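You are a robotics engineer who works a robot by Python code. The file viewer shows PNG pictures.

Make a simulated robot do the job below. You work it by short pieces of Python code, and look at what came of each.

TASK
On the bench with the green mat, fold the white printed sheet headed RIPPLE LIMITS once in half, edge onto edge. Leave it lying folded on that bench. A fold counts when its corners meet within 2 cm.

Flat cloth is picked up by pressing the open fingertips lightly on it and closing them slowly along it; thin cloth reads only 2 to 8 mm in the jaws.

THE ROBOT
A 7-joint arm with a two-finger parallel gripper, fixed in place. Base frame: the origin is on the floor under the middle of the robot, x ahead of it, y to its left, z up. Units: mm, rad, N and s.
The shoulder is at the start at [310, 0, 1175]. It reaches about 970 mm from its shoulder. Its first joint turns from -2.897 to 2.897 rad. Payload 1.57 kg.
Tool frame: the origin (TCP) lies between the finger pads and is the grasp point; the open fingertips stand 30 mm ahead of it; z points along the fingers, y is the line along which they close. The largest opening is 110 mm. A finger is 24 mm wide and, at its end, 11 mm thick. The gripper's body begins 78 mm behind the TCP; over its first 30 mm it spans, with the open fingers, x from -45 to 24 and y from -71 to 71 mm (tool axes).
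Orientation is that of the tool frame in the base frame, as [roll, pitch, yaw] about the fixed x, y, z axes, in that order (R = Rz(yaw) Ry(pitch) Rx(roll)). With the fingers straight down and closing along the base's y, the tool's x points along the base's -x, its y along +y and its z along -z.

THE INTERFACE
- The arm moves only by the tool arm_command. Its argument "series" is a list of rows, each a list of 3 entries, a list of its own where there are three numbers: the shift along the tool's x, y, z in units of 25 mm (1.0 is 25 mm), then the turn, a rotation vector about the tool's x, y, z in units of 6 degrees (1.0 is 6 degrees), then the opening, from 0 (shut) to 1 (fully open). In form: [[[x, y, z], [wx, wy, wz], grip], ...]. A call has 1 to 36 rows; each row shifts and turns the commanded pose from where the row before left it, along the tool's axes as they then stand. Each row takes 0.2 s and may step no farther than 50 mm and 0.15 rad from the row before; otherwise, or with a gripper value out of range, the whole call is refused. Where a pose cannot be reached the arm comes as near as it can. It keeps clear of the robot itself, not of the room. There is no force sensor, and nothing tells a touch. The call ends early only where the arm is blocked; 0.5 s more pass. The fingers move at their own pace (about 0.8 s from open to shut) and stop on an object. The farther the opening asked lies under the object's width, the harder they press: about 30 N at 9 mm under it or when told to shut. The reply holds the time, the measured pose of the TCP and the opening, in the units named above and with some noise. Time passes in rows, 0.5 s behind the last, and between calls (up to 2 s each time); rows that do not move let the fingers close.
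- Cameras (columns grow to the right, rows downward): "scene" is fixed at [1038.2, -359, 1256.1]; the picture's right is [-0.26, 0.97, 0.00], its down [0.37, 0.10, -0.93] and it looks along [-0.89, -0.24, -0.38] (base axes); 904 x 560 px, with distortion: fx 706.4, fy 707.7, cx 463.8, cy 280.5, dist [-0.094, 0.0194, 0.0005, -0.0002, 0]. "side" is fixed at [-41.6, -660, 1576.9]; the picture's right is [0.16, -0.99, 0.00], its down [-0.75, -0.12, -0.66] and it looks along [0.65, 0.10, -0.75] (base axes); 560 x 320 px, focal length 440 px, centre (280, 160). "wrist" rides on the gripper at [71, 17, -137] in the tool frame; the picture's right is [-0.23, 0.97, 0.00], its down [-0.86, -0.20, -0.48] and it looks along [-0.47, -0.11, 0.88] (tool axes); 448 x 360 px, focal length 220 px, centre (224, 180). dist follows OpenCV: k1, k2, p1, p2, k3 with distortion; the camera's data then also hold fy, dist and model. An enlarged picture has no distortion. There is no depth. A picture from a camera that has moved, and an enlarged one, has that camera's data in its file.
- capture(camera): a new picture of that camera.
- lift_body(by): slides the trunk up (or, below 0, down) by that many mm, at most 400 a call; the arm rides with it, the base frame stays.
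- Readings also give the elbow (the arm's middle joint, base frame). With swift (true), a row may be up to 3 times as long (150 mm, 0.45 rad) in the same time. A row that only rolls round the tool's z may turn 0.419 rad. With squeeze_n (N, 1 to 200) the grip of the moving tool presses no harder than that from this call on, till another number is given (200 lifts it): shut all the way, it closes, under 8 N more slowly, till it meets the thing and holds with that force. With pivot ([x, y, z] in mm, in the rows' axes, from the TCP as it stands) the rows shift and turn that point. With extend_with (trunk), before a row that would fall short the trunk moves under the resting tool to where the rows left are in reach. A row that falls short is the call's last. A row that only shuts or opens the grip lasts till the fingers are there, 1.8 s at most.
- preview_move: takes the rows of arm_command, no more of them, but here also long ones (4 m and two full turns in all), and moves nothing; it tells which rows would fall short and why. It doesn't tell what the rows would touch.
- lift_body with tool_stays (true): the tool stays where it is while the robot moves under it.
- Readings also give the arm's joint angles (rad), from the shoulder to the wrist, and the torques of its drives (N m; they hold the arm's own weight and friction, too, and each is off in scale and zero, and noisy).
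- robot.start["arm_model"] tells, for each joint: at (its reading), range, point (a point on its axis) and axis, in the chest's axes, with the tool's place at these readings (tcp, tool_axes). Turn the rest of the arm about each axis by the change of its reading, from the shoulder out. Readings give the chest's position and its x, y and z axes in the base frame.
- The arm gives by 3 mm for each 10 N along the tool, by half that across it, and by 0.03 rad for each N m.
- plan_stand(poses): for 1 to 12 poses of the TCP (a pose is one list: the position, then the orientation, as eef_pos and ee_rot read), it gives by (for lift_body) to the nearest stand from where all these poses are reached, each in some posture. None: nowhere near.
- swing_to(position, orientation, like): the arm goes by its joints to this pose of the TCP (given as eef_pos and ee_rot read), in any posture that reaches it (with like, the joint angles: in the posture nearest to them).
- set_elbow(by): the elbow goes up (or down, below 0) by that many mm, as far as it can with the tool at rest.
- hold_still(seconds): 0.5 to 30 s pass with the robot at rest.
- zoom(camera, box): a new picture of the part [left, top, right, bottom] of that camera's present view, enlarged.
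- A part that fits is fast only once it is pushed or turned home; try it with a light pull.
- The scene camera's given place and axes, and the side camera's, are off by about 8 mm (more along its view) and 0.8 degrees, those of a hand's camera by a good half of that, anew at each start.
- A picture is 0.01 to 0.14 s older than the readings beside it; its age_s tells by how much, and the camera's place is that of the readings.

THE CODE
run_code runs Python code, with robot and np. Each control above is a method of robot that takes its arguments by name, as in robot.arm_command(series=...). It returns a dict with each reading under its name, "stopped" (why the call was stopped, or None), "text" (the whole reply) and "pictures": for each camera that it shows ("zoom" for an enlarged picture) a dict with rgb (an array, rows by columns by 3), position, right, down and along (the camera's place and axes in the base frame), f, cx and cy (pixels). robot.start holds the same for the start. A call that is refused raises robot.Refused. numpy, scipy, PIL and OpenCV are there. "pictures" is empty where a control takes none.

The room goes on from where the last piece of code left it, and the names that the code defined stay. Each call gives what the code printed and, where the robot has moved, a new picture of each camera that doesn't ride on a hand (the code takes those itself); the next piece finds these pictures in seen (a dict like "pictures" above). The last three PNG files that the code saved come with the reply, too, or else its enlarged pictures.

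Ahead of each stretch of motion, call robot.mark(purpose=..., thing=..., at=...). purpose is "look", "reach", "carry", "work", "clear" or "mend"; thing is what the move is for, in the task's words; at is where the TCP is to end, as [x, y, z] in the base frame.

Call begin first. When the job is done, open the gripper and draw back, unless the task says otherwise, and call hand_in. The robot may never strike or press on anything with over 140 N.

Request:
begin()

```text
The code runs in /workdir/runs/start0.
clock: 0.0
eef_pos: [430.1, -359.1, 1088.8]
ee_rot: [3.14, 0.001, 3.139]
opening: 110.0
joint angles: [2.159, 1.536, -1.063, 2.154, 1.836, -2.011, 0.045]
joint torques: [-0.97, 19.77, 8.4, -1.41, 0.28, -0.02, -0.22]
elbow: [125.5, -336.0, 1180.9]
trunk travel left (down, up): [-350.0, 260.0]
chest position: [310.1, -0.7, 1174.5]
chest axes: [[1.0, 0.0, -0.0002], [0.0, 1.0, 0.0007], [0.0002, -0.0007, 1.0]]
at 0 s; pictures: scene, side
```

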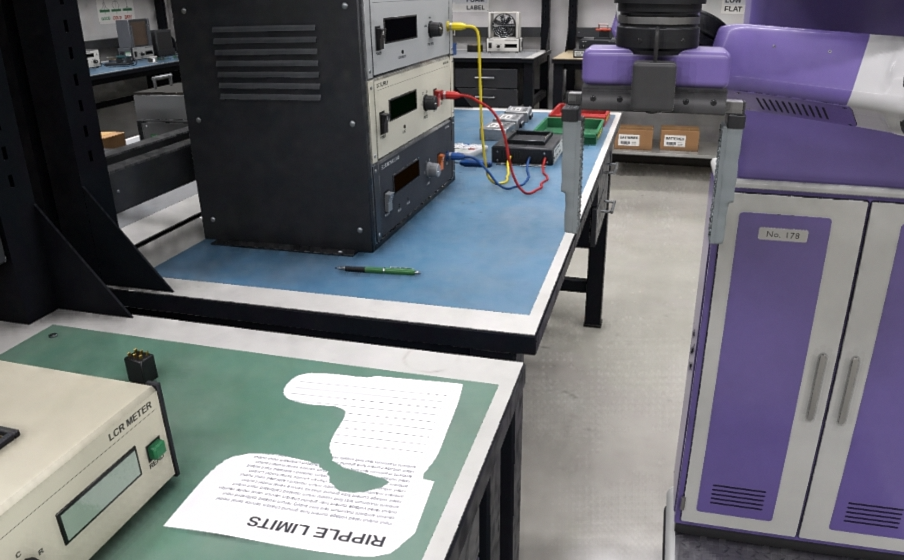

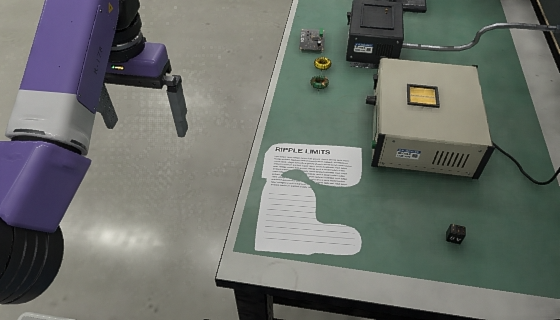

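```python
print(robot.start.keys())
print(robot.start['arm_model'])
for k,v in robot.start['pictures'].items():
    print(k,{a:b for a,b in v.items() if a!='rgb'})
from PIL import Image
z1=robot.zoom(camera='scene',box=[140,340,520,560])
z2=robot.zoom(camera='side',box=[220,120,400,280])
print(z1['text'])
w=robot.capture(camera='wrist')
print({a:b for a,b in w['pictures']['wrist'].items() if a!='rgb'})
Image.fromarray(z1['pictures']['zoom']['rgb']).save('a.png')
Image.fromarray(z2['pictures']['zoom']['rgb']).save('b.png')
Image.fromarray(w['pictures']['wrist']['rgb']).save('c.png')
print({a:b for a,b in z1['pictures']['zoom'].items() if a!='rgb'})
print({a:b for a,b in z2['pictures']['zoom'].items() if a!='rgb'})
```

```text
dict_keys(['stopped', 'text', 'clock', 'eef_pos', 'ee_rot', 'opening', 'joint angles', 'joint torques', 'elbow', 'trunk travel left (down, up)', 'chest position', 'chest axes', 'pictures', 'arm_model'])
{'at': [2.15915, 1.53572, -1.06343, 2.15321, 1.83696, -2.0101, 0.04451], 'range': [[-2.86234, 2.86234], [-1.46608, 2.16421], [-2.56563, 2.56563], [0.03491, 2.56563], [-2.86234, 2.86234], [-2.00713, 2.00713], [-3.00197, 3.00197]], 'point': [[-0.2, 0.9, 100.8], [-0.2, 0.9, 0.8], [-63.7, -94.3, -3.1], [-184.6, -335.4, 6.1], [-89.3, -367.8, 61.2], [118.8, -358.4, 159.0], [118.8, -358.5, 89.0]], 'axis': [[0.0002, -0.0007, -1.0], [-0.8319, 0.555, -0.0006], [-0.5546, -0.8314, -0.0346], [-0.4214, 0.2448, 0.8732], [0.9043, 0.0406, 0.425], [0.0447, -0.999, 0.0004], [-0.0003, -0.0004, -1.0]], 'slides': [False, False, False, False, False, False, False], 'tcp': [118.8, -358.5, -84.0], 'tool_axes': [[-1.0, -0.0001, 0.0003], [-0.0001, 1.0, -0.0004], [-0.0003, -0.0004, -1.0]]}
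scene {'position': array([1038.2, -359. , 1256.1]), 'right': array([-0.2582,  0.9661,  0.    ]), 'down': array([ 0.366 ,  0.0978, -0.9254]), 'along': array([-0.8941, -0.2389, -0.3789]), 'f': 706.4, 'cx': 463.8, 'cy': 280.5, 'fy': 707.7, 'dist': array([-0.094 ,  0.0194,  0.0005, -0.0002,  0.    ]), 'model': 'radial', 'age_s': 0.109}
wrist {'position': array([ 357.8, -344.3, 1226.4]), 'right': array([2.262e-01, 9.741e-01, 5.000e-04]), 'down': array([ 0.8553, -0.1988,  0.4785]), 'along': array([ 0.4662, -0.1078, -0.878 ]), 'f': 220.4, 'cx': 224.0, 'cy': 180.0, 'age_s': 0.09}
side {'position': array([ -41.6, -660. , 1576.9]), 'right': array([ 0.1586, -0.9873,  0.    ]), 'down': array([-0.7451, -0.1197, -0.6561]), 'along': array([ 0.6478,  0.1041, -0.7547]), 'f': 439.6, 'cx': 280.0, 'cy': 160.0, 'age_s': 0.116}
2.31 times; it has an f, cx and cy of its own
{'position': array([ 357.8, -344.3, 1226.4]), 'right': array([2.262e-01, 9.741e-01, 5.000e-04]), 'down': array([ 0.8553, -0.1988,  0.4785]), 'along': array([ 0.4662, -0.1078, -0.878 ]), 'f': 220.4, 'cx': 224.0, 'cy': 180.0, 'age_s': 0.09}
{'position': array([1038.2, -359. , 1256.1]), 'right': array([-0.2582,  0.9661,  0.    ]), 'down': array([ 0.366 ,  0.0978, -0.9254]), 'along': array([-0.8941, -0.2389, -0.3789]), 'f': 1629.0, 'cx': 772.2, 'cy': -119.1, 'age_s': 0.109}
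{'position': array([ -41.6, -660. , 1576.9]), 'right': array([ 0.1586, -0.9873,  0.    ]), 'down': array([-0.7451, -0.1197, -0.6561]), 'along': array([ 0.6478,  0.1041, -0.7547]), 'f': 879.2, 'cx': 220.0, 'cy': 80.0, 'age_s': 0.116}
at 0 s; pictures: a.png, b.png, c.png
```

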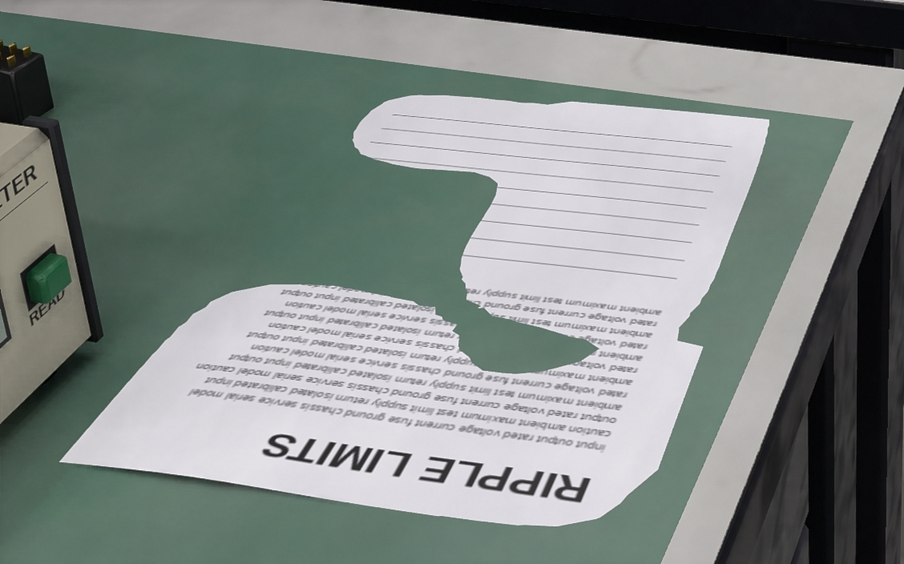

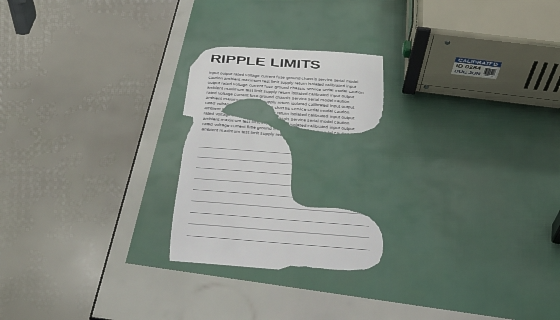

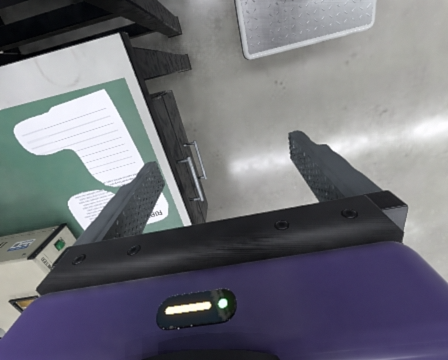

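```python
import cv2
def ray(p,u,v):
    if 'dist' in p:
        K=np.array([[p['f'],0,p['cx']],[0,p.get('fy',p['f']),p['cy']],[0,0,1.]])
        xy=cv2.undistortPoints(np.array([[[u,v]]],float),K,np.array(p['dist'])).ravel()
    else: xy=[(u-p['cx'])/p['f'],(v-p['cy'])/p['f']]
    d=np.array(p['along'])+xy[0]*np.array(p['right'])+xy[1]*np.array(p['down'])
    return np.array(p['position'],float),d/np.linalg.norm(d)
def onz(p,u,v,z):
    o,d=ray(p,u,v); return o+d*(z-o[2])/d[2]
def tri(*rs):
    A=np.zeros((3,3));b=np.zeros(3)
    for o,d in rs:
        M=np.eye(3)-np.outer(d,d);A+=M;b+=M@o
    x=np.linalg.solve(A,b)
    return x,[np.linalg.norm(np.cross(x-o,d)) for o,d in rs]
def proj(p,X):
    X=np.array(X,float)-p['position']
    c=np.array([X@p['right'],X@p['down'],X@p['along']]);x=c[0]/c[2];y=c[1]/c[2]
    if 'dist' in p:
        k1,k2,p1,p2,k3=p['dist'];r2=x*x+y*y;s=1+k1*r2+k2*r2*r2+k3*r2**3
        x,y=x*s+2*p1*x*y+p2*(r2+2*x*x),y*s+p1*(r2+2*y*y)+2*p2*x*y
    return np.array([p['cx']+p['f']*x,p['cy']+p.get('fy',p['f'])*y])
np.set_printoptions(precision=1,suppress=True)
Z1=z1['pictures']['zoom'];Z2=z2['pictures']['zoom'];W0=w['pictures']['wrist']
for n,a,b in [('far right',(769,120),(170,261)),('mat corner',(853,121),(126,263)),('near left',(60,461),(383,56)),('notch',(703,346),(183,116))]:
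    print(n,tri(ray(Z1,*a),ray(Z2,*b)))
print('far right',tri(ray(Z1,769,120),ray(Z2,170,261),ray(W0,105,89)))
print('mat corner',tri(ray(Z1,853,121),ray(Z2,126,263),ray(W0,125,78)))
def big(p,name,s=2):
    im=Image.fromarray(p['rgb']);im.resize((im.width*s,im.height*s),Image.LANCZOS).save(name)
z3=robot.zoom(camera='side',box=[210,130,410,290])['pictures']['zoom']
z4=robot.zoom(camera='wrist',box=[0,60,200,260])['pictures']['zoom']
z5=robot.zoom(camera='scene',box=[150,450,350,560])['pictures']['zoom']
big(z3,'a.png');big(z4,'b.png');big(z5,'c.png',1)
```

```text
far right (array([ 359.7, -544.9,  839.8]), [np.float64(2.8698617025585023), np.float64(2.8698617025585635)])
mat corner (array([ 351. , -504.3,  840.3]), [np.float64(3.028394868499023), np.float64(3.0283948684990407)])
near left (array([ 654.6, -732.6,  838.7]), [np.float64(3.6857696811329173), np.float64(3.6857696811330087)])
notch (array([ 534. , -524.8,  839.2]), [np.float64(2.4743888849467783), np.float64(2.4743888849469116)])
far right (array([ 357.3, -544.5,  839.1]), [np.float64(1.9576374421674483), np.float64(4.510273952425557), np.float64(3.1199352226563444)])
mat corner (array([ 349. , -504.3,  840. ]), [np.float64(2.5888179658507884), np.float64(4.008193084093812), np.float64(2.2526718687887546)])
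at 0 s; pictures: a.png, b.png, c.png
```

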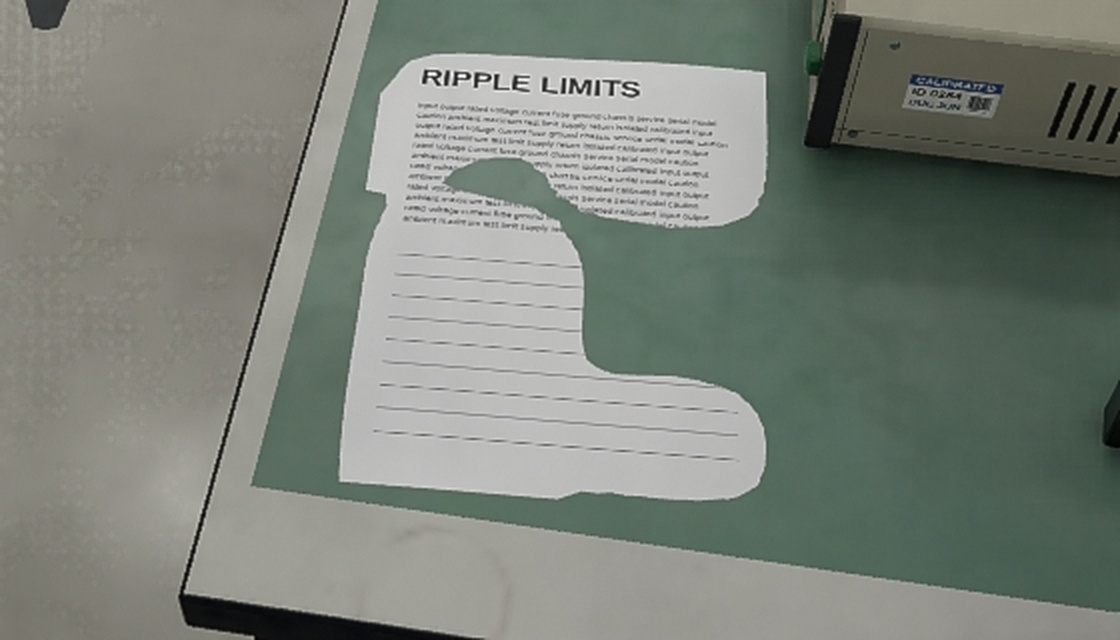

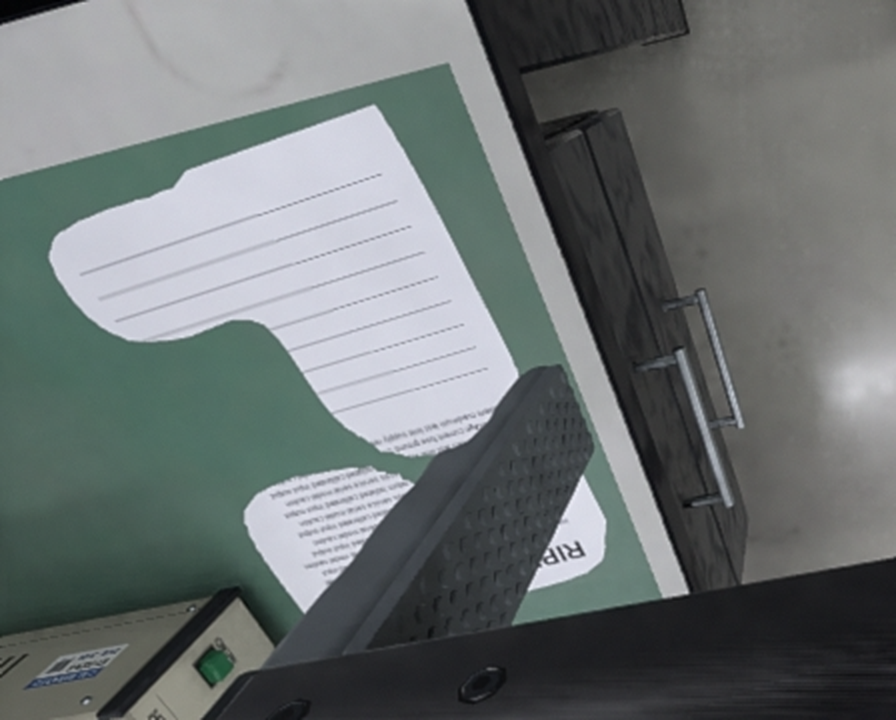

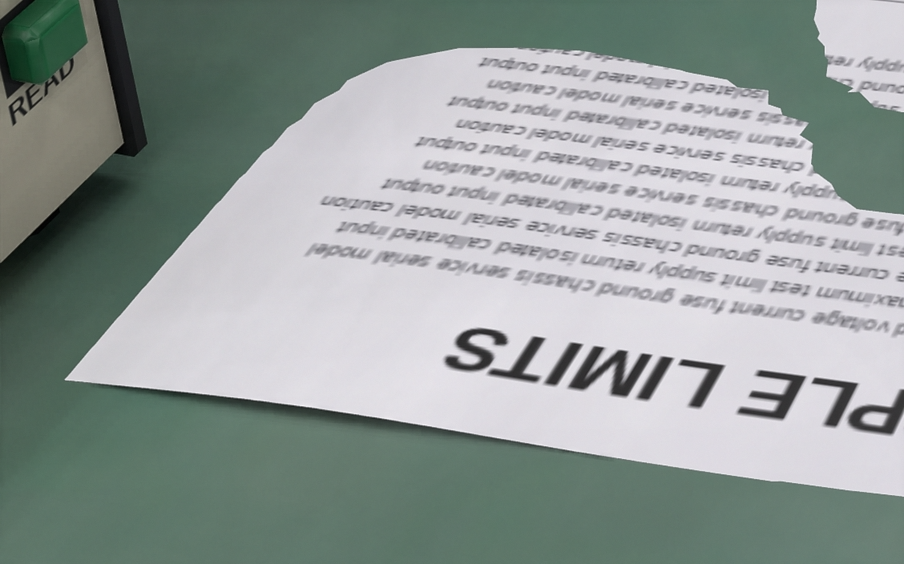

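```python
def projv(p,X):
    X=X-np.array(p['position'])
    a=X@np.array(p['along']);x=(X@np.array(p['right']))/a;y=(X@np.array(p['down']))/a
    if 'dist' in p:
        k1,k2,p1,p2,k3=p['dist'];r2=x*x+y*y;s=1+k1*r2+k2*r2*r2+k3*r2**3
        x,y=x*s+2*p1*x*y+p2*(r2+2*x*x),y*s+p1*(r2+2*y*y)+2*p2*x*y
    return p['cx']+p['f']*x,p['cy']+p.get('fy',p['f'])*y
def ortho(p,z=840,xr=(280,760),yr=(-850,-440),s=2,grid=50):
    # columns: x ; rows: -y  (true top view)
    xs=np.arange(xr[0],xr[1],1/s);ys=np.arange(yr[1],yr[0],-1/s)
    X,Y=np.meshgrid(xs,ys);P=np.stack([X,Y,np.full_like(X,z)],-1)
    u,v=projv(p,P)
    im=cv2.remap(np.ascontiguousarray(p['rgb']),u.astype(np.float32),v.astype(np.float32),cv2.INTER_CUBIC)
    for x in range(int(np.ceil(xr[0]/grid)*grid),xr[1],grid):
        c=int((x-xr[0])*s);im[:,c]=(im[:,c]*0.6+np.array([255,0,0])*0.4);cv2.putText(im,str(x),(c+2,12),0,0.4,(255,255,0),1)
    for y in range(int(np.ceil(yr[0]/grid)*grid),yr[1],grid):
        r=int((yr[1]-y)*s)
        if r<im.shape[0]: im[r,:]=(im[r,:]*0.6+np.array([255,0,0])*0.4);cv2.putText(im,str(y),(2,r-2),0,0.4,(255,255,0),1)
    return im
S0=robot.capture(camera='scene')['pictures']['scene']
Zs=robot.zoom(camera='side',box=[200,80,480,290])['pictures']['zoom']
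Image.fromarray(ortho(S0)).save('a.png');Image.fromarray(ortho(Zs)).save('b.png');Image.fromarray(ortho(z4)).save('c.png')
```

```text
at 0 s; pictures: a.png, b.png, c.png
```

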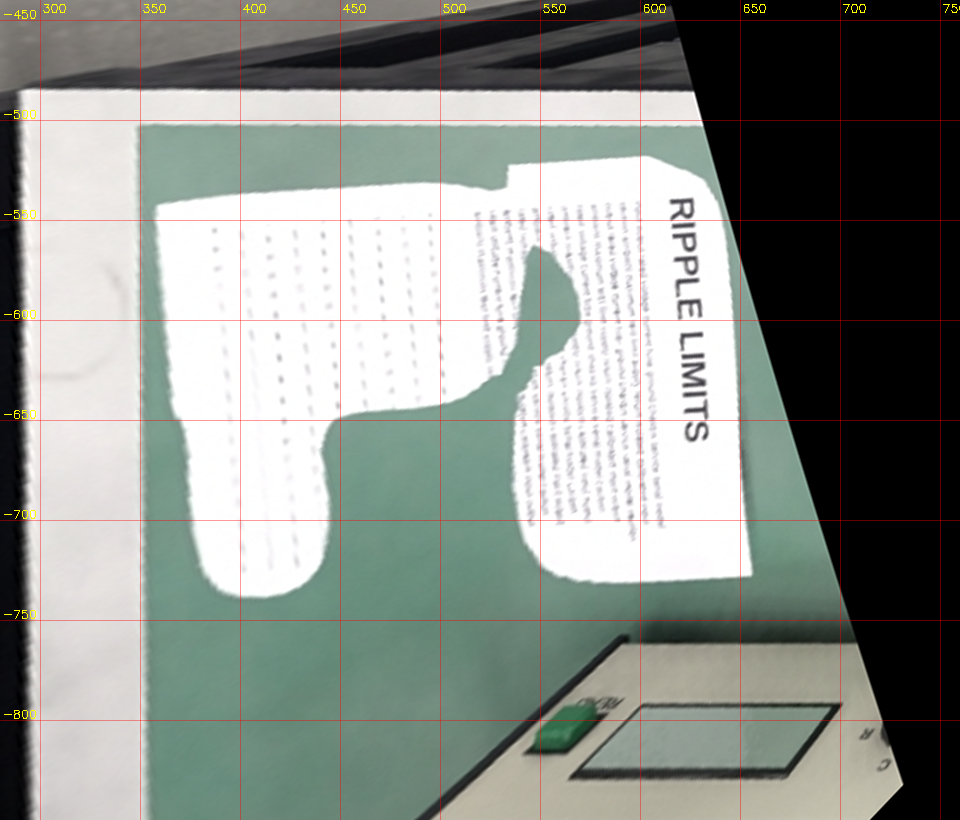

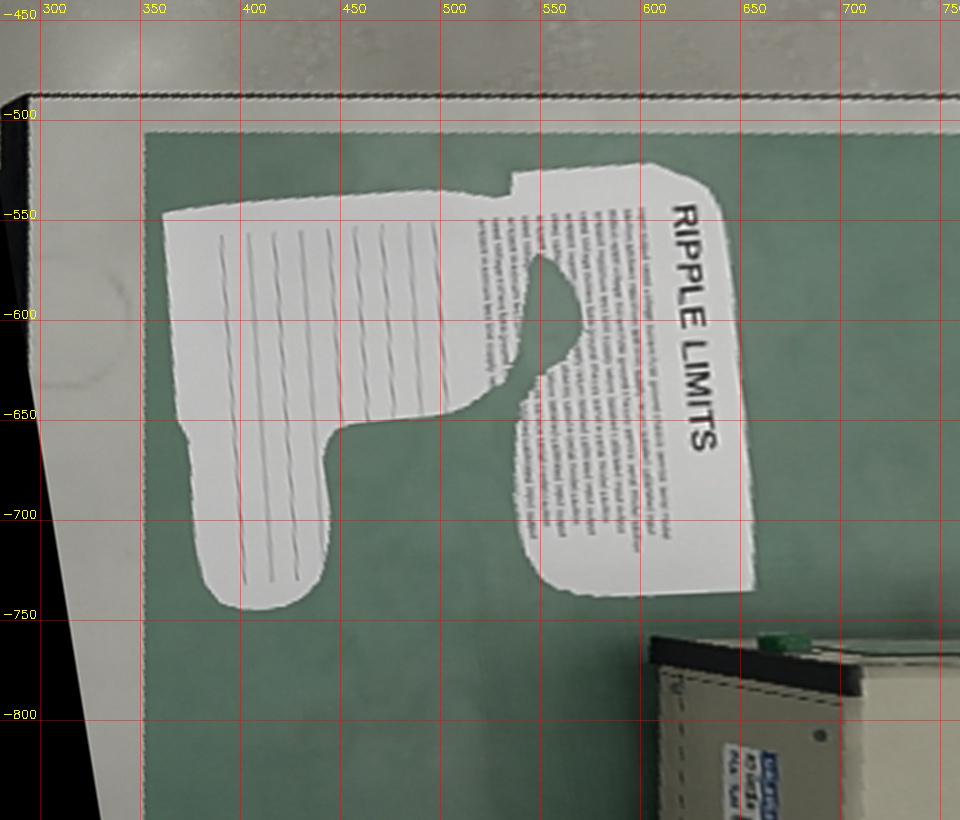

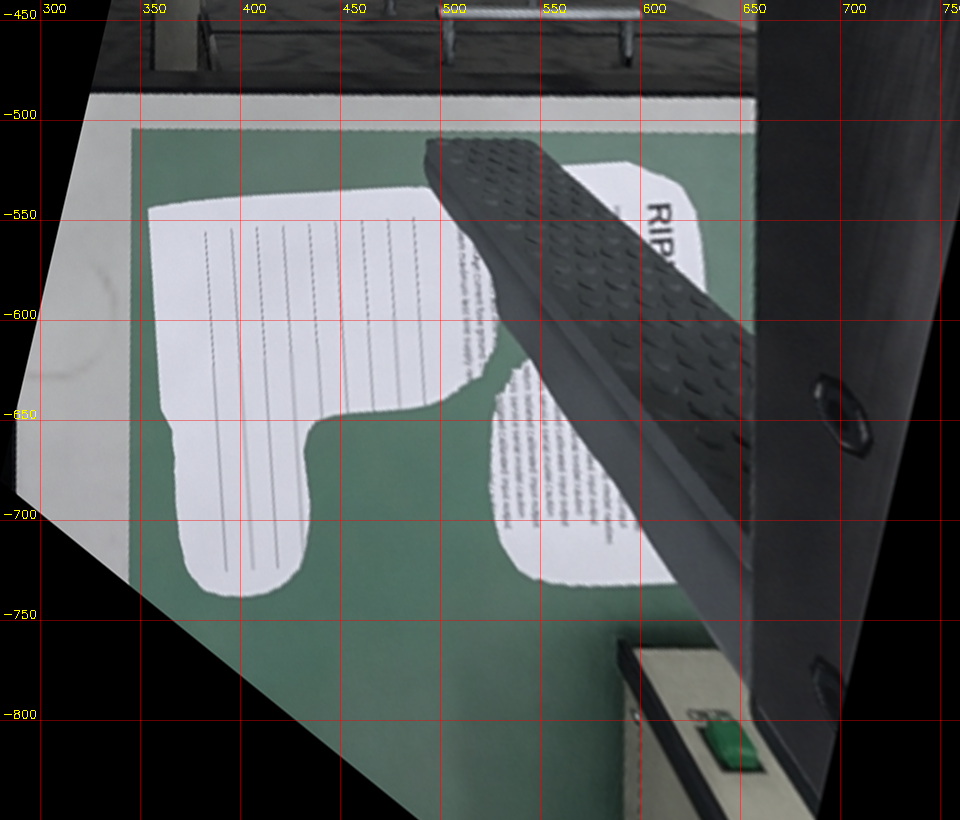

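```python
from scipy.spatial.transform import Rotation as Ro
for zz in (800,840,880):
    print(zz,[onz(S0,*q,zz) for q in [(535,333),(375,250),(205,240),(455,185),(378,271),(170,292),(130,315)]])
print('LCR', tri(ray(S0,158,385),ray(robot.start['pictures']['side'],379,123)))
print('cube', onz(S0,145,380,840), onz(robot.start['pictures']['side'],455,240,840))
def Rtool(yaw_deg,tilt_deg=0,lat_deg=0,cam=+1):
    # closing axis along the sheet's long axis u; camera (tool x) on +y side if cam=+1
    a=np.radians(yaw_deg);u=np.array([np.cos(a),np.sin(a),0]);v=np.array([-np.sin(a),np.cos(a),0])
    x=cam*v;z=np.array([0,0,-1.]);y=np.cross(z,x)
    R=np.stack([x,y,z],1)
    R=Ro.from_rotvec(u*np.radians(-lat_deg)).as_matrix()@R   # lat>0: fingers point to -y
    R=Ro.from_rotvec(v*np.radians(-tilt_deg)).as_matrix()@R  # tilt>0: fingers point to +x
    return R
def rpy(R): return Ro.from_matrix(R).as_euler('xyz').tolist()
np.set_printoptions(precision=2,suppress=True)
print(Rtool(4,30,10))
for P,R in [([615,-625,868],Rtool(4)),([615,-625,868],Rtool(4,0,8)),([500,-633,1000],Rtool(4,20)),([370,-642,880],Rtool(4,55))]:
    print(robot.plan_stand(poses=[list(P)+rpy(R)]))
Image.fromarray(robot.zoom(camera='scene',box=[0,100,640,420])['pictures']['zoom']['rgb']).save('a.png')
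big(robot.zoom(camera='wrist',box=[0,0,224,180])['pictures']['zoom'],'b.png')
```

```text
800 [array([ 128.4, -495.7,  800. ]), array([-142.5, -849.8,  800. ]), array([ -111.2, -1204.9,   800. ]), array([-651.8, -833.8,  800. ]), array([ -41.7, -804.2,  800. ]), array([  136.7, -1106.2,   800. ]), array([  231.6, -1110.7,   800. ])]
840 [array([ 208.1, -483.7,  840. ]), array([ -38.9, -806.8,  840. ]), array([  -10.4, -1130.7,   840. ]), array([-503.6, -792.1,  840. ]), array([  53. , -765.2,  840. ]), array([  215.7, -1040.7,   840. ]), array([  302.4, -1044.8,   840. ])]
880 [array([ 287.9, -471.7,  880. ]), array([  64.6, -763.8,  880. ]), array([   90.4, -1056.5,   880. ]), array([-355.4, -750.5,  880. ]), array([ 147.7, -726.1,  880. ]), array([ 294.8, -975.1,  880. ]), array([ 373.1, -978.9,  880. ])]
LCR (array([ 614.2, -748.8,  955.2]), [np.float64(8.451570751458911), np.float64(8.451570751459036)])
cube [ 450.5 -903.9  840. ] [ 443.4 -921.9  840. ]
[[ 0.02  0.86  0.5 ]
 [ 0.99  0.06 -0.14]
 [-0.15  0.5  -0.85]]
{'stopped': None, 'text': 'by: None', 'by': None, 'pictures': {}}
{'stopped': None, 'text': 'by: 0.0', 'by': 0.0, 'pictures': {}}
{'stopped': None, 'text': 'by: 0.0', 'by': 0.0, 'pictures': {}}
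{'stopped': None, 'text': 'by: -100.0', 'by': -100.0, 'pictures': {}}
at 0 s; pictures: scene, side, a.png, b.png
```

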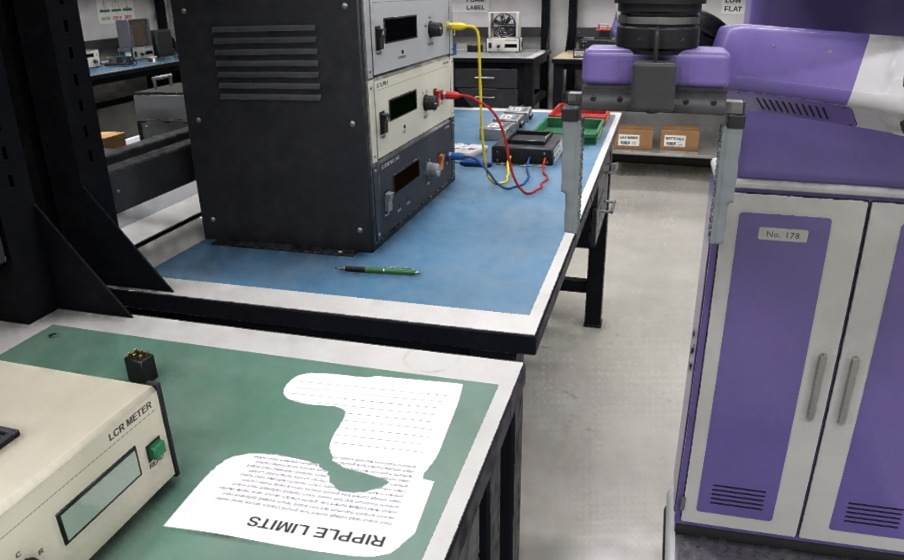

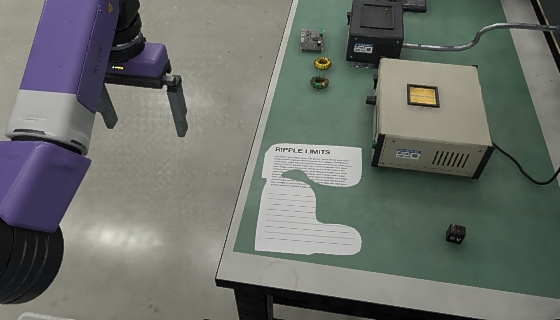

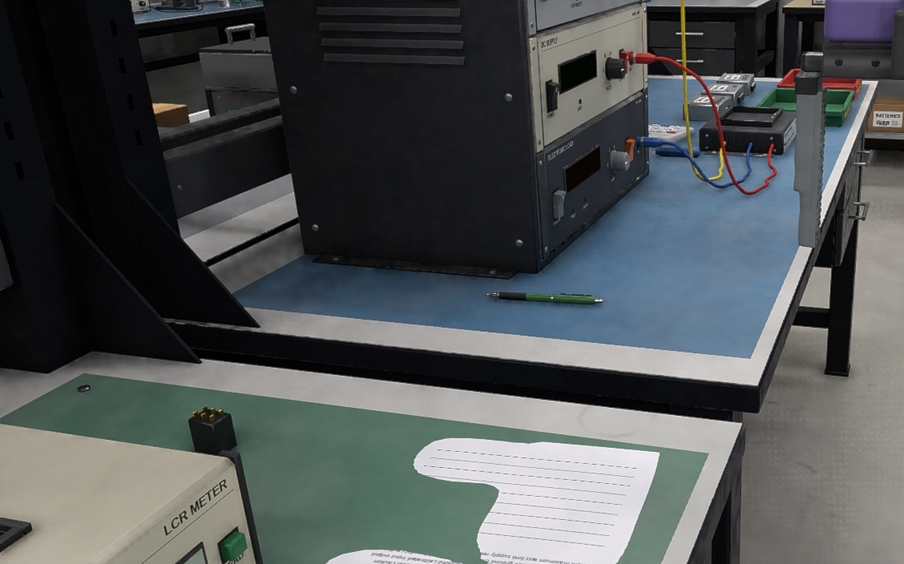

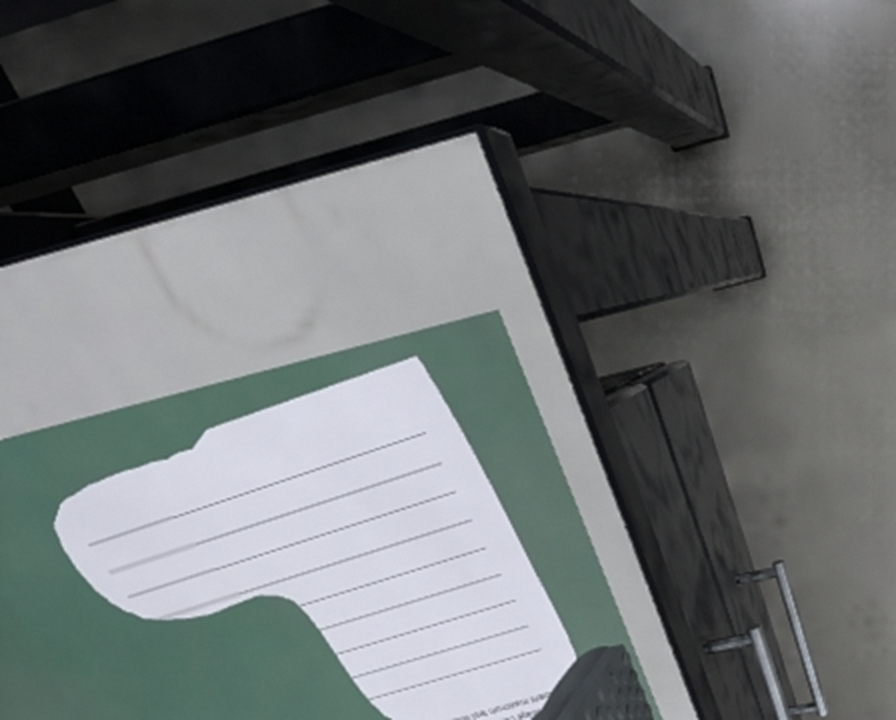

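```python
AM=robot.start['arm_model']
CH=np.array(robot.start['chest position'])
def fk(q,ch=None):
    ch=CH if ch is None else ch
    R=np.eye(3);t=np.zeros(3);pts=[]
    for i in range(7):
        a=np.array(AM['axis'][i]);p=np.array(AM['point'][i])
        pts.append(R@p+t+ch)
        Ri=Ro.from_rotvec(a/np.linalg.norm(a)*(q[i]-AM['at'][i])).as_matrix()
        t=t+R@(p-Ri@p);R=R@Ri
    return R@np.array(AM['tcp'])+t+ch,R@np.array(AM['tool_axes']).T,np.array(pts)
q=np.array(AM['at']);
for q4 in (0.035,0.2,0.4,0.6,0.8):
    q[3]=q4;p,R,pts=fk(q);print(q4,np.linalg.norm(pts[5]-pts[1]))
def Rm(r): return Ro.from_euler('xyz',r).as_matrix()
def rows_for(p0,R0,way):
    rows=[];p=np.array(p0,float);R=R0.copy()
    for P,Rn,g in way:
        d=R.T@(np.array(P)-p)/25;w=Ro.from_matrix(R.T@Rn).as_rotvec()/np.radians(6)
        rows.append([d.tolist(),w.tolist(),float(g)]);p=np.array(P,float);R=Rn
    return rows
p0=np.array(robot.start['eef_pos']);R0=Rm(robot.start['ee_rot'])
for lat in (0,3,5,8):
    r=robot.preview_move(series=rows_for(p0,R0,[([618,-625,910],Rtool(4,0,lat),.5),([618,-625,868],Rtool(4,0,lat),.5),([560,-630,960],Rtool(4,10,lat),0),([450,-637,960],Rtool(4,40,lat),0),([385,-642,885],Rtool(4,55,lat),0)]))
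    print(lat,r['text'])
```

```text
0.035 721.308687373934
0.2 724.0906781012083
0.4 720.8833422390745
0.6 710.4991587079259
0.8 693.0430467771899
0 every row is in reach
3 every row is in reach
5 every row is in reach
8 every row is in reach
at 0 s; pictures: scene, side
```

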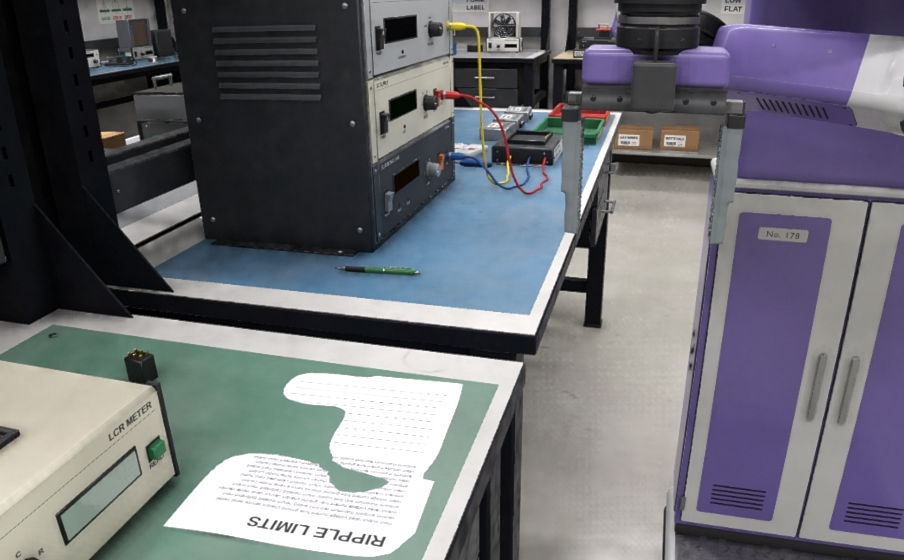

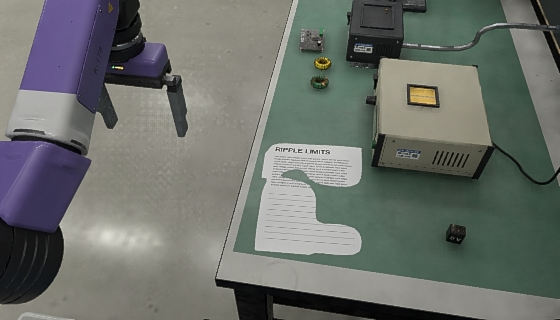

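```python
from scipy.spatial.transform import Slerp
cmd={'p':p0.copy(),'R':R0.copy(),'g':1.0}
last={}
def go(way,**kw):
    rows=rows_for(cmd['p'],cmd['R'],way)
    r=robot.arm_command(series=rows,**kw)
    cmd['p']=np.array(way[-1][0],float);cmd['R']=way[-1][1];cmd['g']=way[-1][2]
    last['r']=r
    e=np.array(r['eef_pos'])-cmd['p'];er=Ro.from_matrix(Rm(r['ee_rot'])@cmd['R'].T).as_rotvec()
    print('t',r['clock'],'pos',r['eef_pos'],'err',e,'roterr(deg)',np.degrees(er),'open',r['opening'],'stopped',r['stopped'],'tq',r['joint torques'])
    return r
def seg(P,R,g,n,ease=True,start=None):
    pa,Ra,ga=start if start else (cmd['p'],cmd['R'],cmd['g'])
    sl=Slerp([0,1],Ro.from_matrix([Ra,R]));out=[]
    for i in range(1,n+1):
        s=i/n
        if ease: s=0.5*s+0.5*(3*s*s-2*s**3)
        out.append((np.array(pa)+(np.array(P,float)-pa)*s,sl(s).as_matrix(),ga+(g-ga)*s))
    return out
YAW=4.0
robot.mark(purpose='reach',thing='white printed sheet RIPPLE LIMITS',at=[613,-625,870])
way=seg([613,-625,892],Rtool(YAW),0.5,15)
# come down a little later than across
way=[(np.array([P[0],P[1],P[2]+35*np.sin(np.pi*(i+1)/15)]),R,g) for i,(P,R,g) in enumerate(way)]
r=go(way);print(r['text'])
def shots(sbox=[140,330,560,560],dbox=[200,90,440,280]):
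    global Wc,Sc,Dc
    Wc=robot.zoom(camera='wrist',box=[0,0,448,360])['pictures']['zoom']
    Sc=robot.zoom(camera='scene',box=sbox)['pictures']['zoom']
    Dc=robot.zoom(camera='side',box=dbox)['pictures']['zoom']
    big(Wc,'a.png');big(Sc,'b.png',1);big(Dc,'c.png')
shots()
```

```text
t 4.6 pos [611.2, -626.1, 893.2] err [-1.8 -1.1  1.2] roterr(deg) [-0.05 -0.04  0.14] open 55.1 stopped None tq [-0.79, 29.98, 7.29, 0.14, 0.28, -0.07, -0.23]
clock: 4.6
eef_pos: [611.2, -626.1, 893.2]
ee_rot: [3.141, 0.001, 1.643]
opening: 55.1
joint angles: [1.491, 1.52, -1.611, 0.782, 1.562, -1.506, 0.792]
joint torques: [-0.79, 29.98, 7.29, 0.14, 0.28, -0.07, -0.23]
elbow: [378.8, -377.9, 1160.1]
joints allow a turn about the tool's z of: [2.094, -3.665]
trunk travel left (down, up): [-350.0, 260.0]
chest position: [311.4, -1.5, 1179.9]
chest axes: [[1.0, 0.0, -0.0004], [0.0, 1.0, 0.0011], [0.0004, -0.0011, 1.0]]
at 5 s; pictures: scene, side, a.png, b.png, c.png
```

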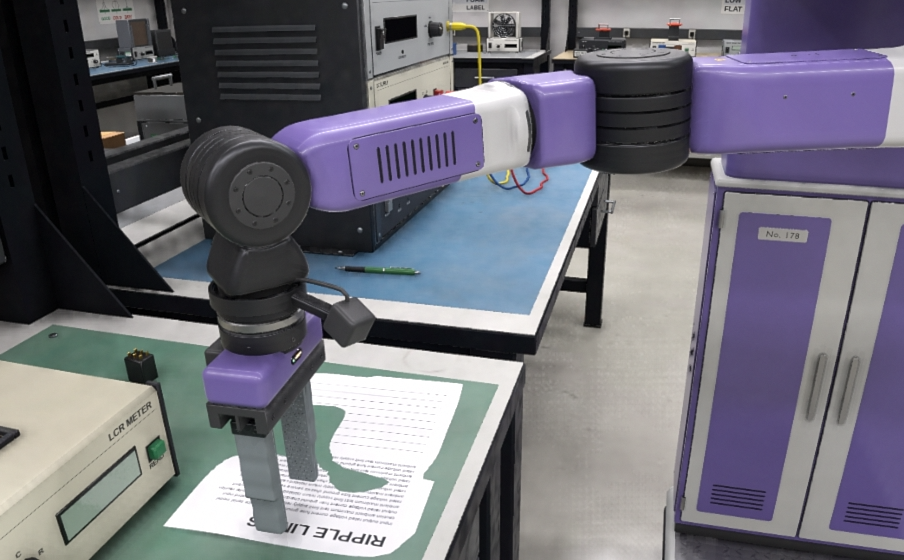

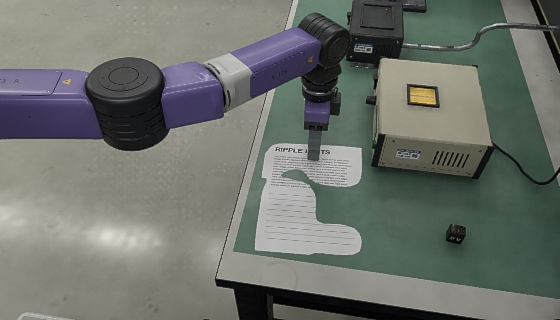

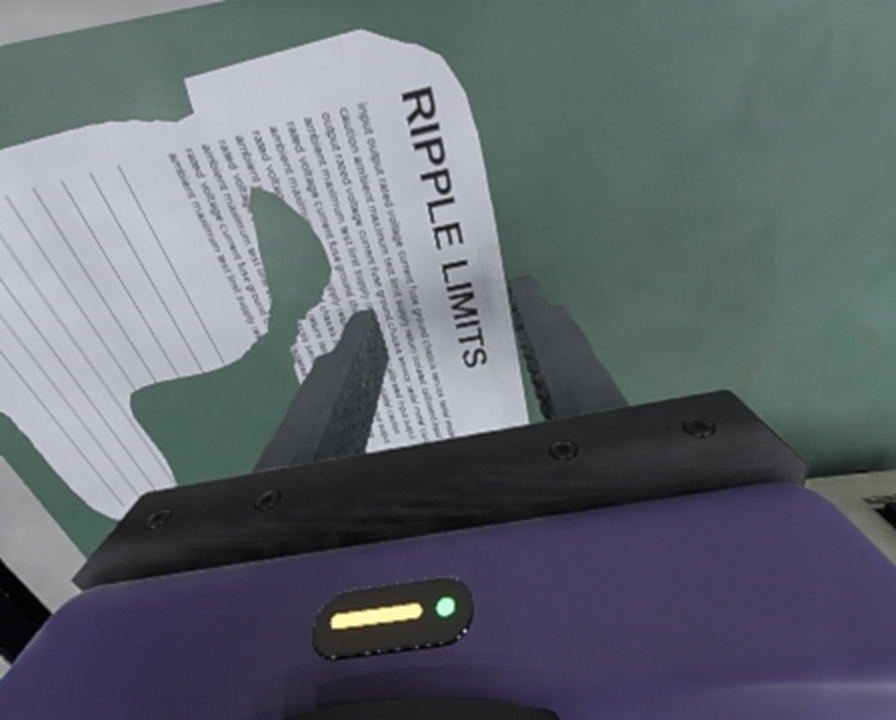

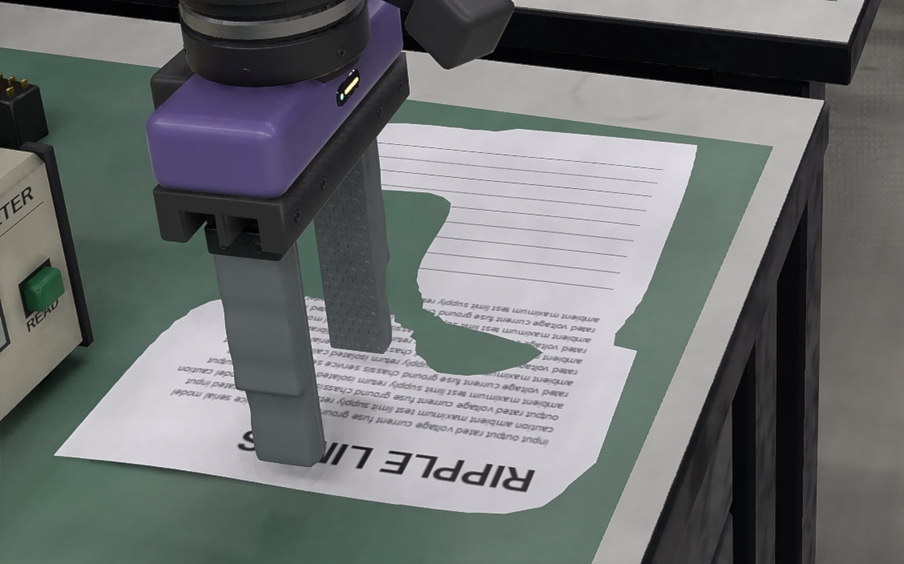

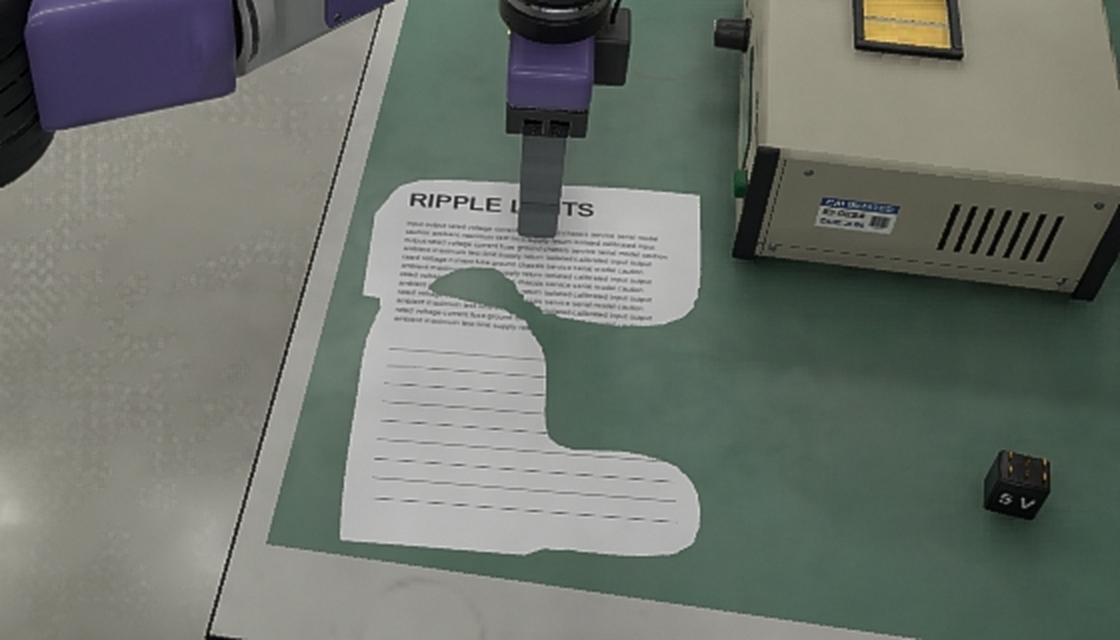

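```python
def tips(r):
    p=np.array(r['eef_pos']);R=Rm(r['ee_rot']);o=r['opening']/2
    return {(sx,sy,t):p+R@np.array([12*sx,sy*(o+t),30]) for sx in(-1,1) for sy in(-1,1) for t in (0,11)}
T=tips(r)
for k,X in T.items(): print(k,X,proj(Sc,X),proj(Dc,X)*2,proj(Wc,X)*896/Wc['rgb'].shape[1])
print(Wc['rgb'].shape,Sc['rgb'].shape,Dc['rgb'].shape)
k=Wc['rgb'].shape[1]/896
print('notch',tri(ray(Wc,185*k,79*k),ray(Sc,636,350),ray(Dc,363/2,296/2)))
print('notch w/w',tri(ray(Wc,185*k,79*k),ray(Sc,636,350)))
print('tip hole',tri(ray(Wc,251*k,187*k),ray(Sc,542,353),ray(Dc,428/2,287/2)))
Image.fromarray(ortho(Wc,xr=(450,720),yr=(-760,-480),s=3)).save('a.png')
Image.fromarray(ortho(Sc,xr=(450,720),yr=(-760,-480),s=3)).save('b.png')
```

```text
(-1, -1, 0) [ 584.61 -640.08  863.2 ] [332.9  332.86] [549.84 234.69] [390.49 360.5 ]
(-1, -1, 11) [ 573.64 -640.88  863.19] [343.53 316.92] [549.28 247.73] [366.07 365.51]
(-1, 1, 0) [ 639.56 -636.11  863.23] [274.02 421.14] [552.49 172.26] [517.63 334.38]
(-1, 1, 11) [ 650.54 -635.32  863.23] [261.01 440.65] [553.   160.34] [544.02 328.96]
(1, -1, 0) [ 582.88 -616.15  863.17] [386.77 339.72] [512.3  232.25] [373.49 309.75]
(1, -1, 11) [ 571.9  -616.94  863.17] [396.62 323.56] [511.46 245.25] [347.66 315.42]
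(1, 1, 0) [ 637.83 -612.17  863.2 ] [332.22 429.25] [516.33 170.  ] [508.3  280.17]
(1, 1, 11) [ 648.8  -611.38  863.21] [320.16 449.05] [517.09 158.11] [536.34 274.01]
(360, 448, 3) (564, 904, 3) (320, 560, 3)
notch (array([ 532.56, -525.71,  840.07]), [np.float64(1.8920606397945836), np.float64(3.0088001713879313), np.float64(2.2892457710277405)])
notch w/w (array([ 527.31, -525.26,  833.82]), [np.float64(0.5232150815663992), np.float64(0.5232150815663419)])
tip hole (array([ 544.62, -564.92,  841.19]), [np.float64(2.9446239962639056), np.float64(3.7003611269576044), np.float64(3.222065309352549)])
at 5 s; pictures: a.png, b.png
```

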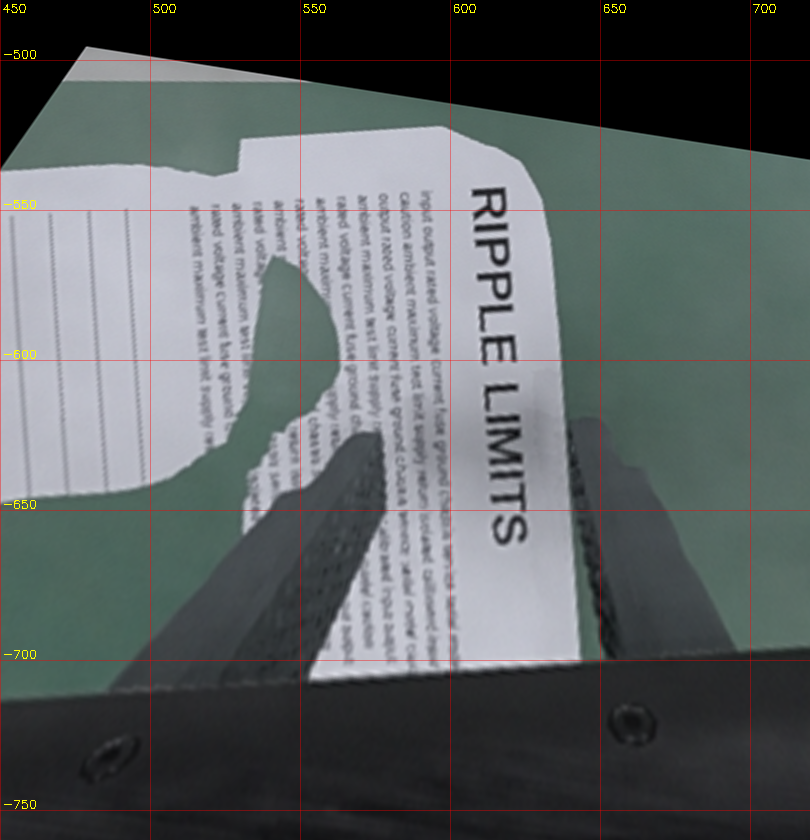

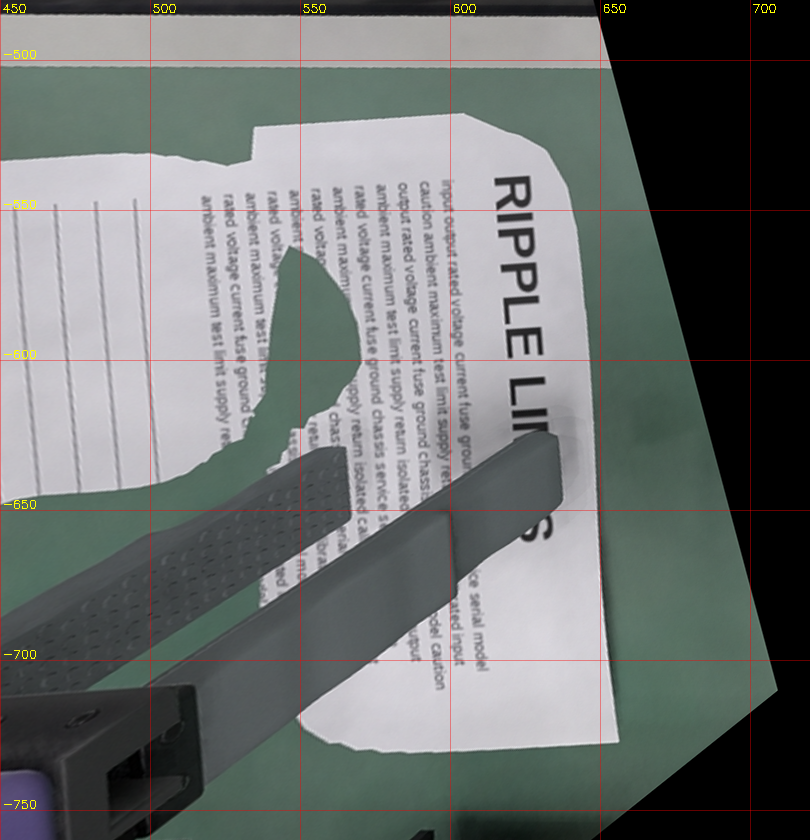

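```python
from scipy.optimize import least_squares
def adj(p,x):
    # x: 3 shift + 3 rot (deg), both in the camera's own axes
    B=np.stack([p['right'],p['down'],p['along']],1).astype(float)
    B2=B@Ro.from_rotvec(np.radians(x[3:])).as_matrix()
    q=dict(p);q['position']=np.array(p['position'])+B@x[:3];q['right'],q['down'],q['along']=B2.T
    return q
T0=tips(robot.start)
Wh,Sh,Dh=Wc,Sc,Dc
known=[('s',Sh,T[(-1,-1,0)],(330,348)),('s',Sh,T[(1,-1,0)],(387,353)),('s',Sh,T[(-1,1,11)],(257,458)),('s',Sh,T[(1,1,11)],(317,467)),
('d',Dh,T[(-1,-1,11)],(556/2,238/2)),('d',Dh,T[(1,-1,11)],(519/2,236/2)),
('w',Wh,T[(1,-1,0)],(375/2,311/2)),('w',Wh,T[(1,1,0)],(509/2,280/2)),('w',Wh,T[(-1,-1,0)],(389/2,358/2))]
feat={'A':[('s',Z1,(769,120)),('d',z3,(340/2,481/2)),('w',z4,(375/2,105/2))],
'mat':[('s',Z1,(853,121)),('d',z3,(251/2,486/2)),('w',z4,(450/2,64/2))],
'B':[('s',Z1,(60,461)),('d',z3,(766/2,72/2))],
'notch':[('s',Z1,(703,346)),('d',z3,(366/2,189/2)),('w',Wh,(185/2,79/2))],
'hole':[('s',Z1,(599,349)),('d',z3,(444/2,181/2)),('w',Wh,(251/2,187/2))],
'k':[('s',Z1,(659,469)),('d',z3,(381/2,92/2)),('w',Wh,(361/2,30/2))]}
print(z4['rgb'].shape,z3['rgb'].shape)
names=list(feat)
def res(x):
    C={'s':x[:6],'d':x[6:12],'w':x[12:18]};zz=x[18];out=[]
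    for c,s,a in(('s',6,.6),('d',6,.6),('w',3.5,.35)): out+=list(C[c][:3]/s)+list(C[c][3:]/a)
    def e(c,p,X,uv,mm):
        d=np.linalg.norm(X-p['position']);return list((proj(adj(p,C[c]),X)-uv)*d/p['f']/mm)
    for c,p,X,uv in known: out+=e(c,p,X,uv,1.0)
    for i,n in enumerate(names):
        X=np.array([x[19+2*i],x[20+2*i],zz])
        for c,p,uv in feat[n]: out+=e(c,p,X,uv,1.0)
    return out
x0=np.concatenate([np.zeros(18),[840]]+[onz(feat[n][0][1],*feat[n][0][2],840)[:2] for n in names])
sol=least_squares(res,x0);X=sol.x
print(X[:18].reshape(3,6),X[18],dict(zip(names,X[19:].reshape(-1,2))));print(np.array(sol.fun[18:]))
print('sd z',np.sqrt(np.linalg.inv(sol.jac.T@sol.jac)[18,18]))
CAL={'s':X[:6],'d':X[6:12],'w':X[12:18]};ZM=X[18]
Image.fromarray(ortho(adj(Wh,CAL['w']),z=ZM,xr=(330,700),yr=(-770,-480),s=2.5)).save('a.png')
Image.fromarray(ortho(adj(Z1,CAL['s']),z=ZM,xr=(330,700),yr=(-770,-480),s=2.5)).save('b.png')
```

```text
(360, 448, 3) (320, 560, 3)
[[ 1.83 -2.11  8.54  0.01 -0.13  0.53]
 [-2.02  2.3   1.03 -0.22 -0.13  0.04]
 [-0.35  0.68 -3.87  0.07  0.12 -0.12]] 840.3901841259692 {'A': array([ 353.59, -544.98]), 'mat': array([ 345.1 , -504.31]), 'B': array([ 646.59, -731.58]), 'notch': array([ 528.59, -524.82]), 'hole': array([ 539.68, -564.45]), 'k': array([ 597.03, -520.26])}
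[ 0.35 -0.46 -0.73  0.23  0.36  0.06  0.35 -0.3  -0.08  0.19 -0.64 -0.09
  0.04 -0.61 -0.77  0.36  1.09  0.58 -0.23 -0.04 -0.11  0.48  0.23  0.23
 -0.17  0.29 -0.05 -0.14 -0.01 -0.23 -0.03 -0.16 -0.05 -0.14  0.09  0.51
  0.57 -0.54 -0.66  0.04  0.03 -0.05 -0.18  0.07  0.14  0.11 -0.02 -0.09
  0.48  0.23  0.05 -0.36]
sd z 0.7586180222995279
at 5 s; pictures: a.png, b.png
```

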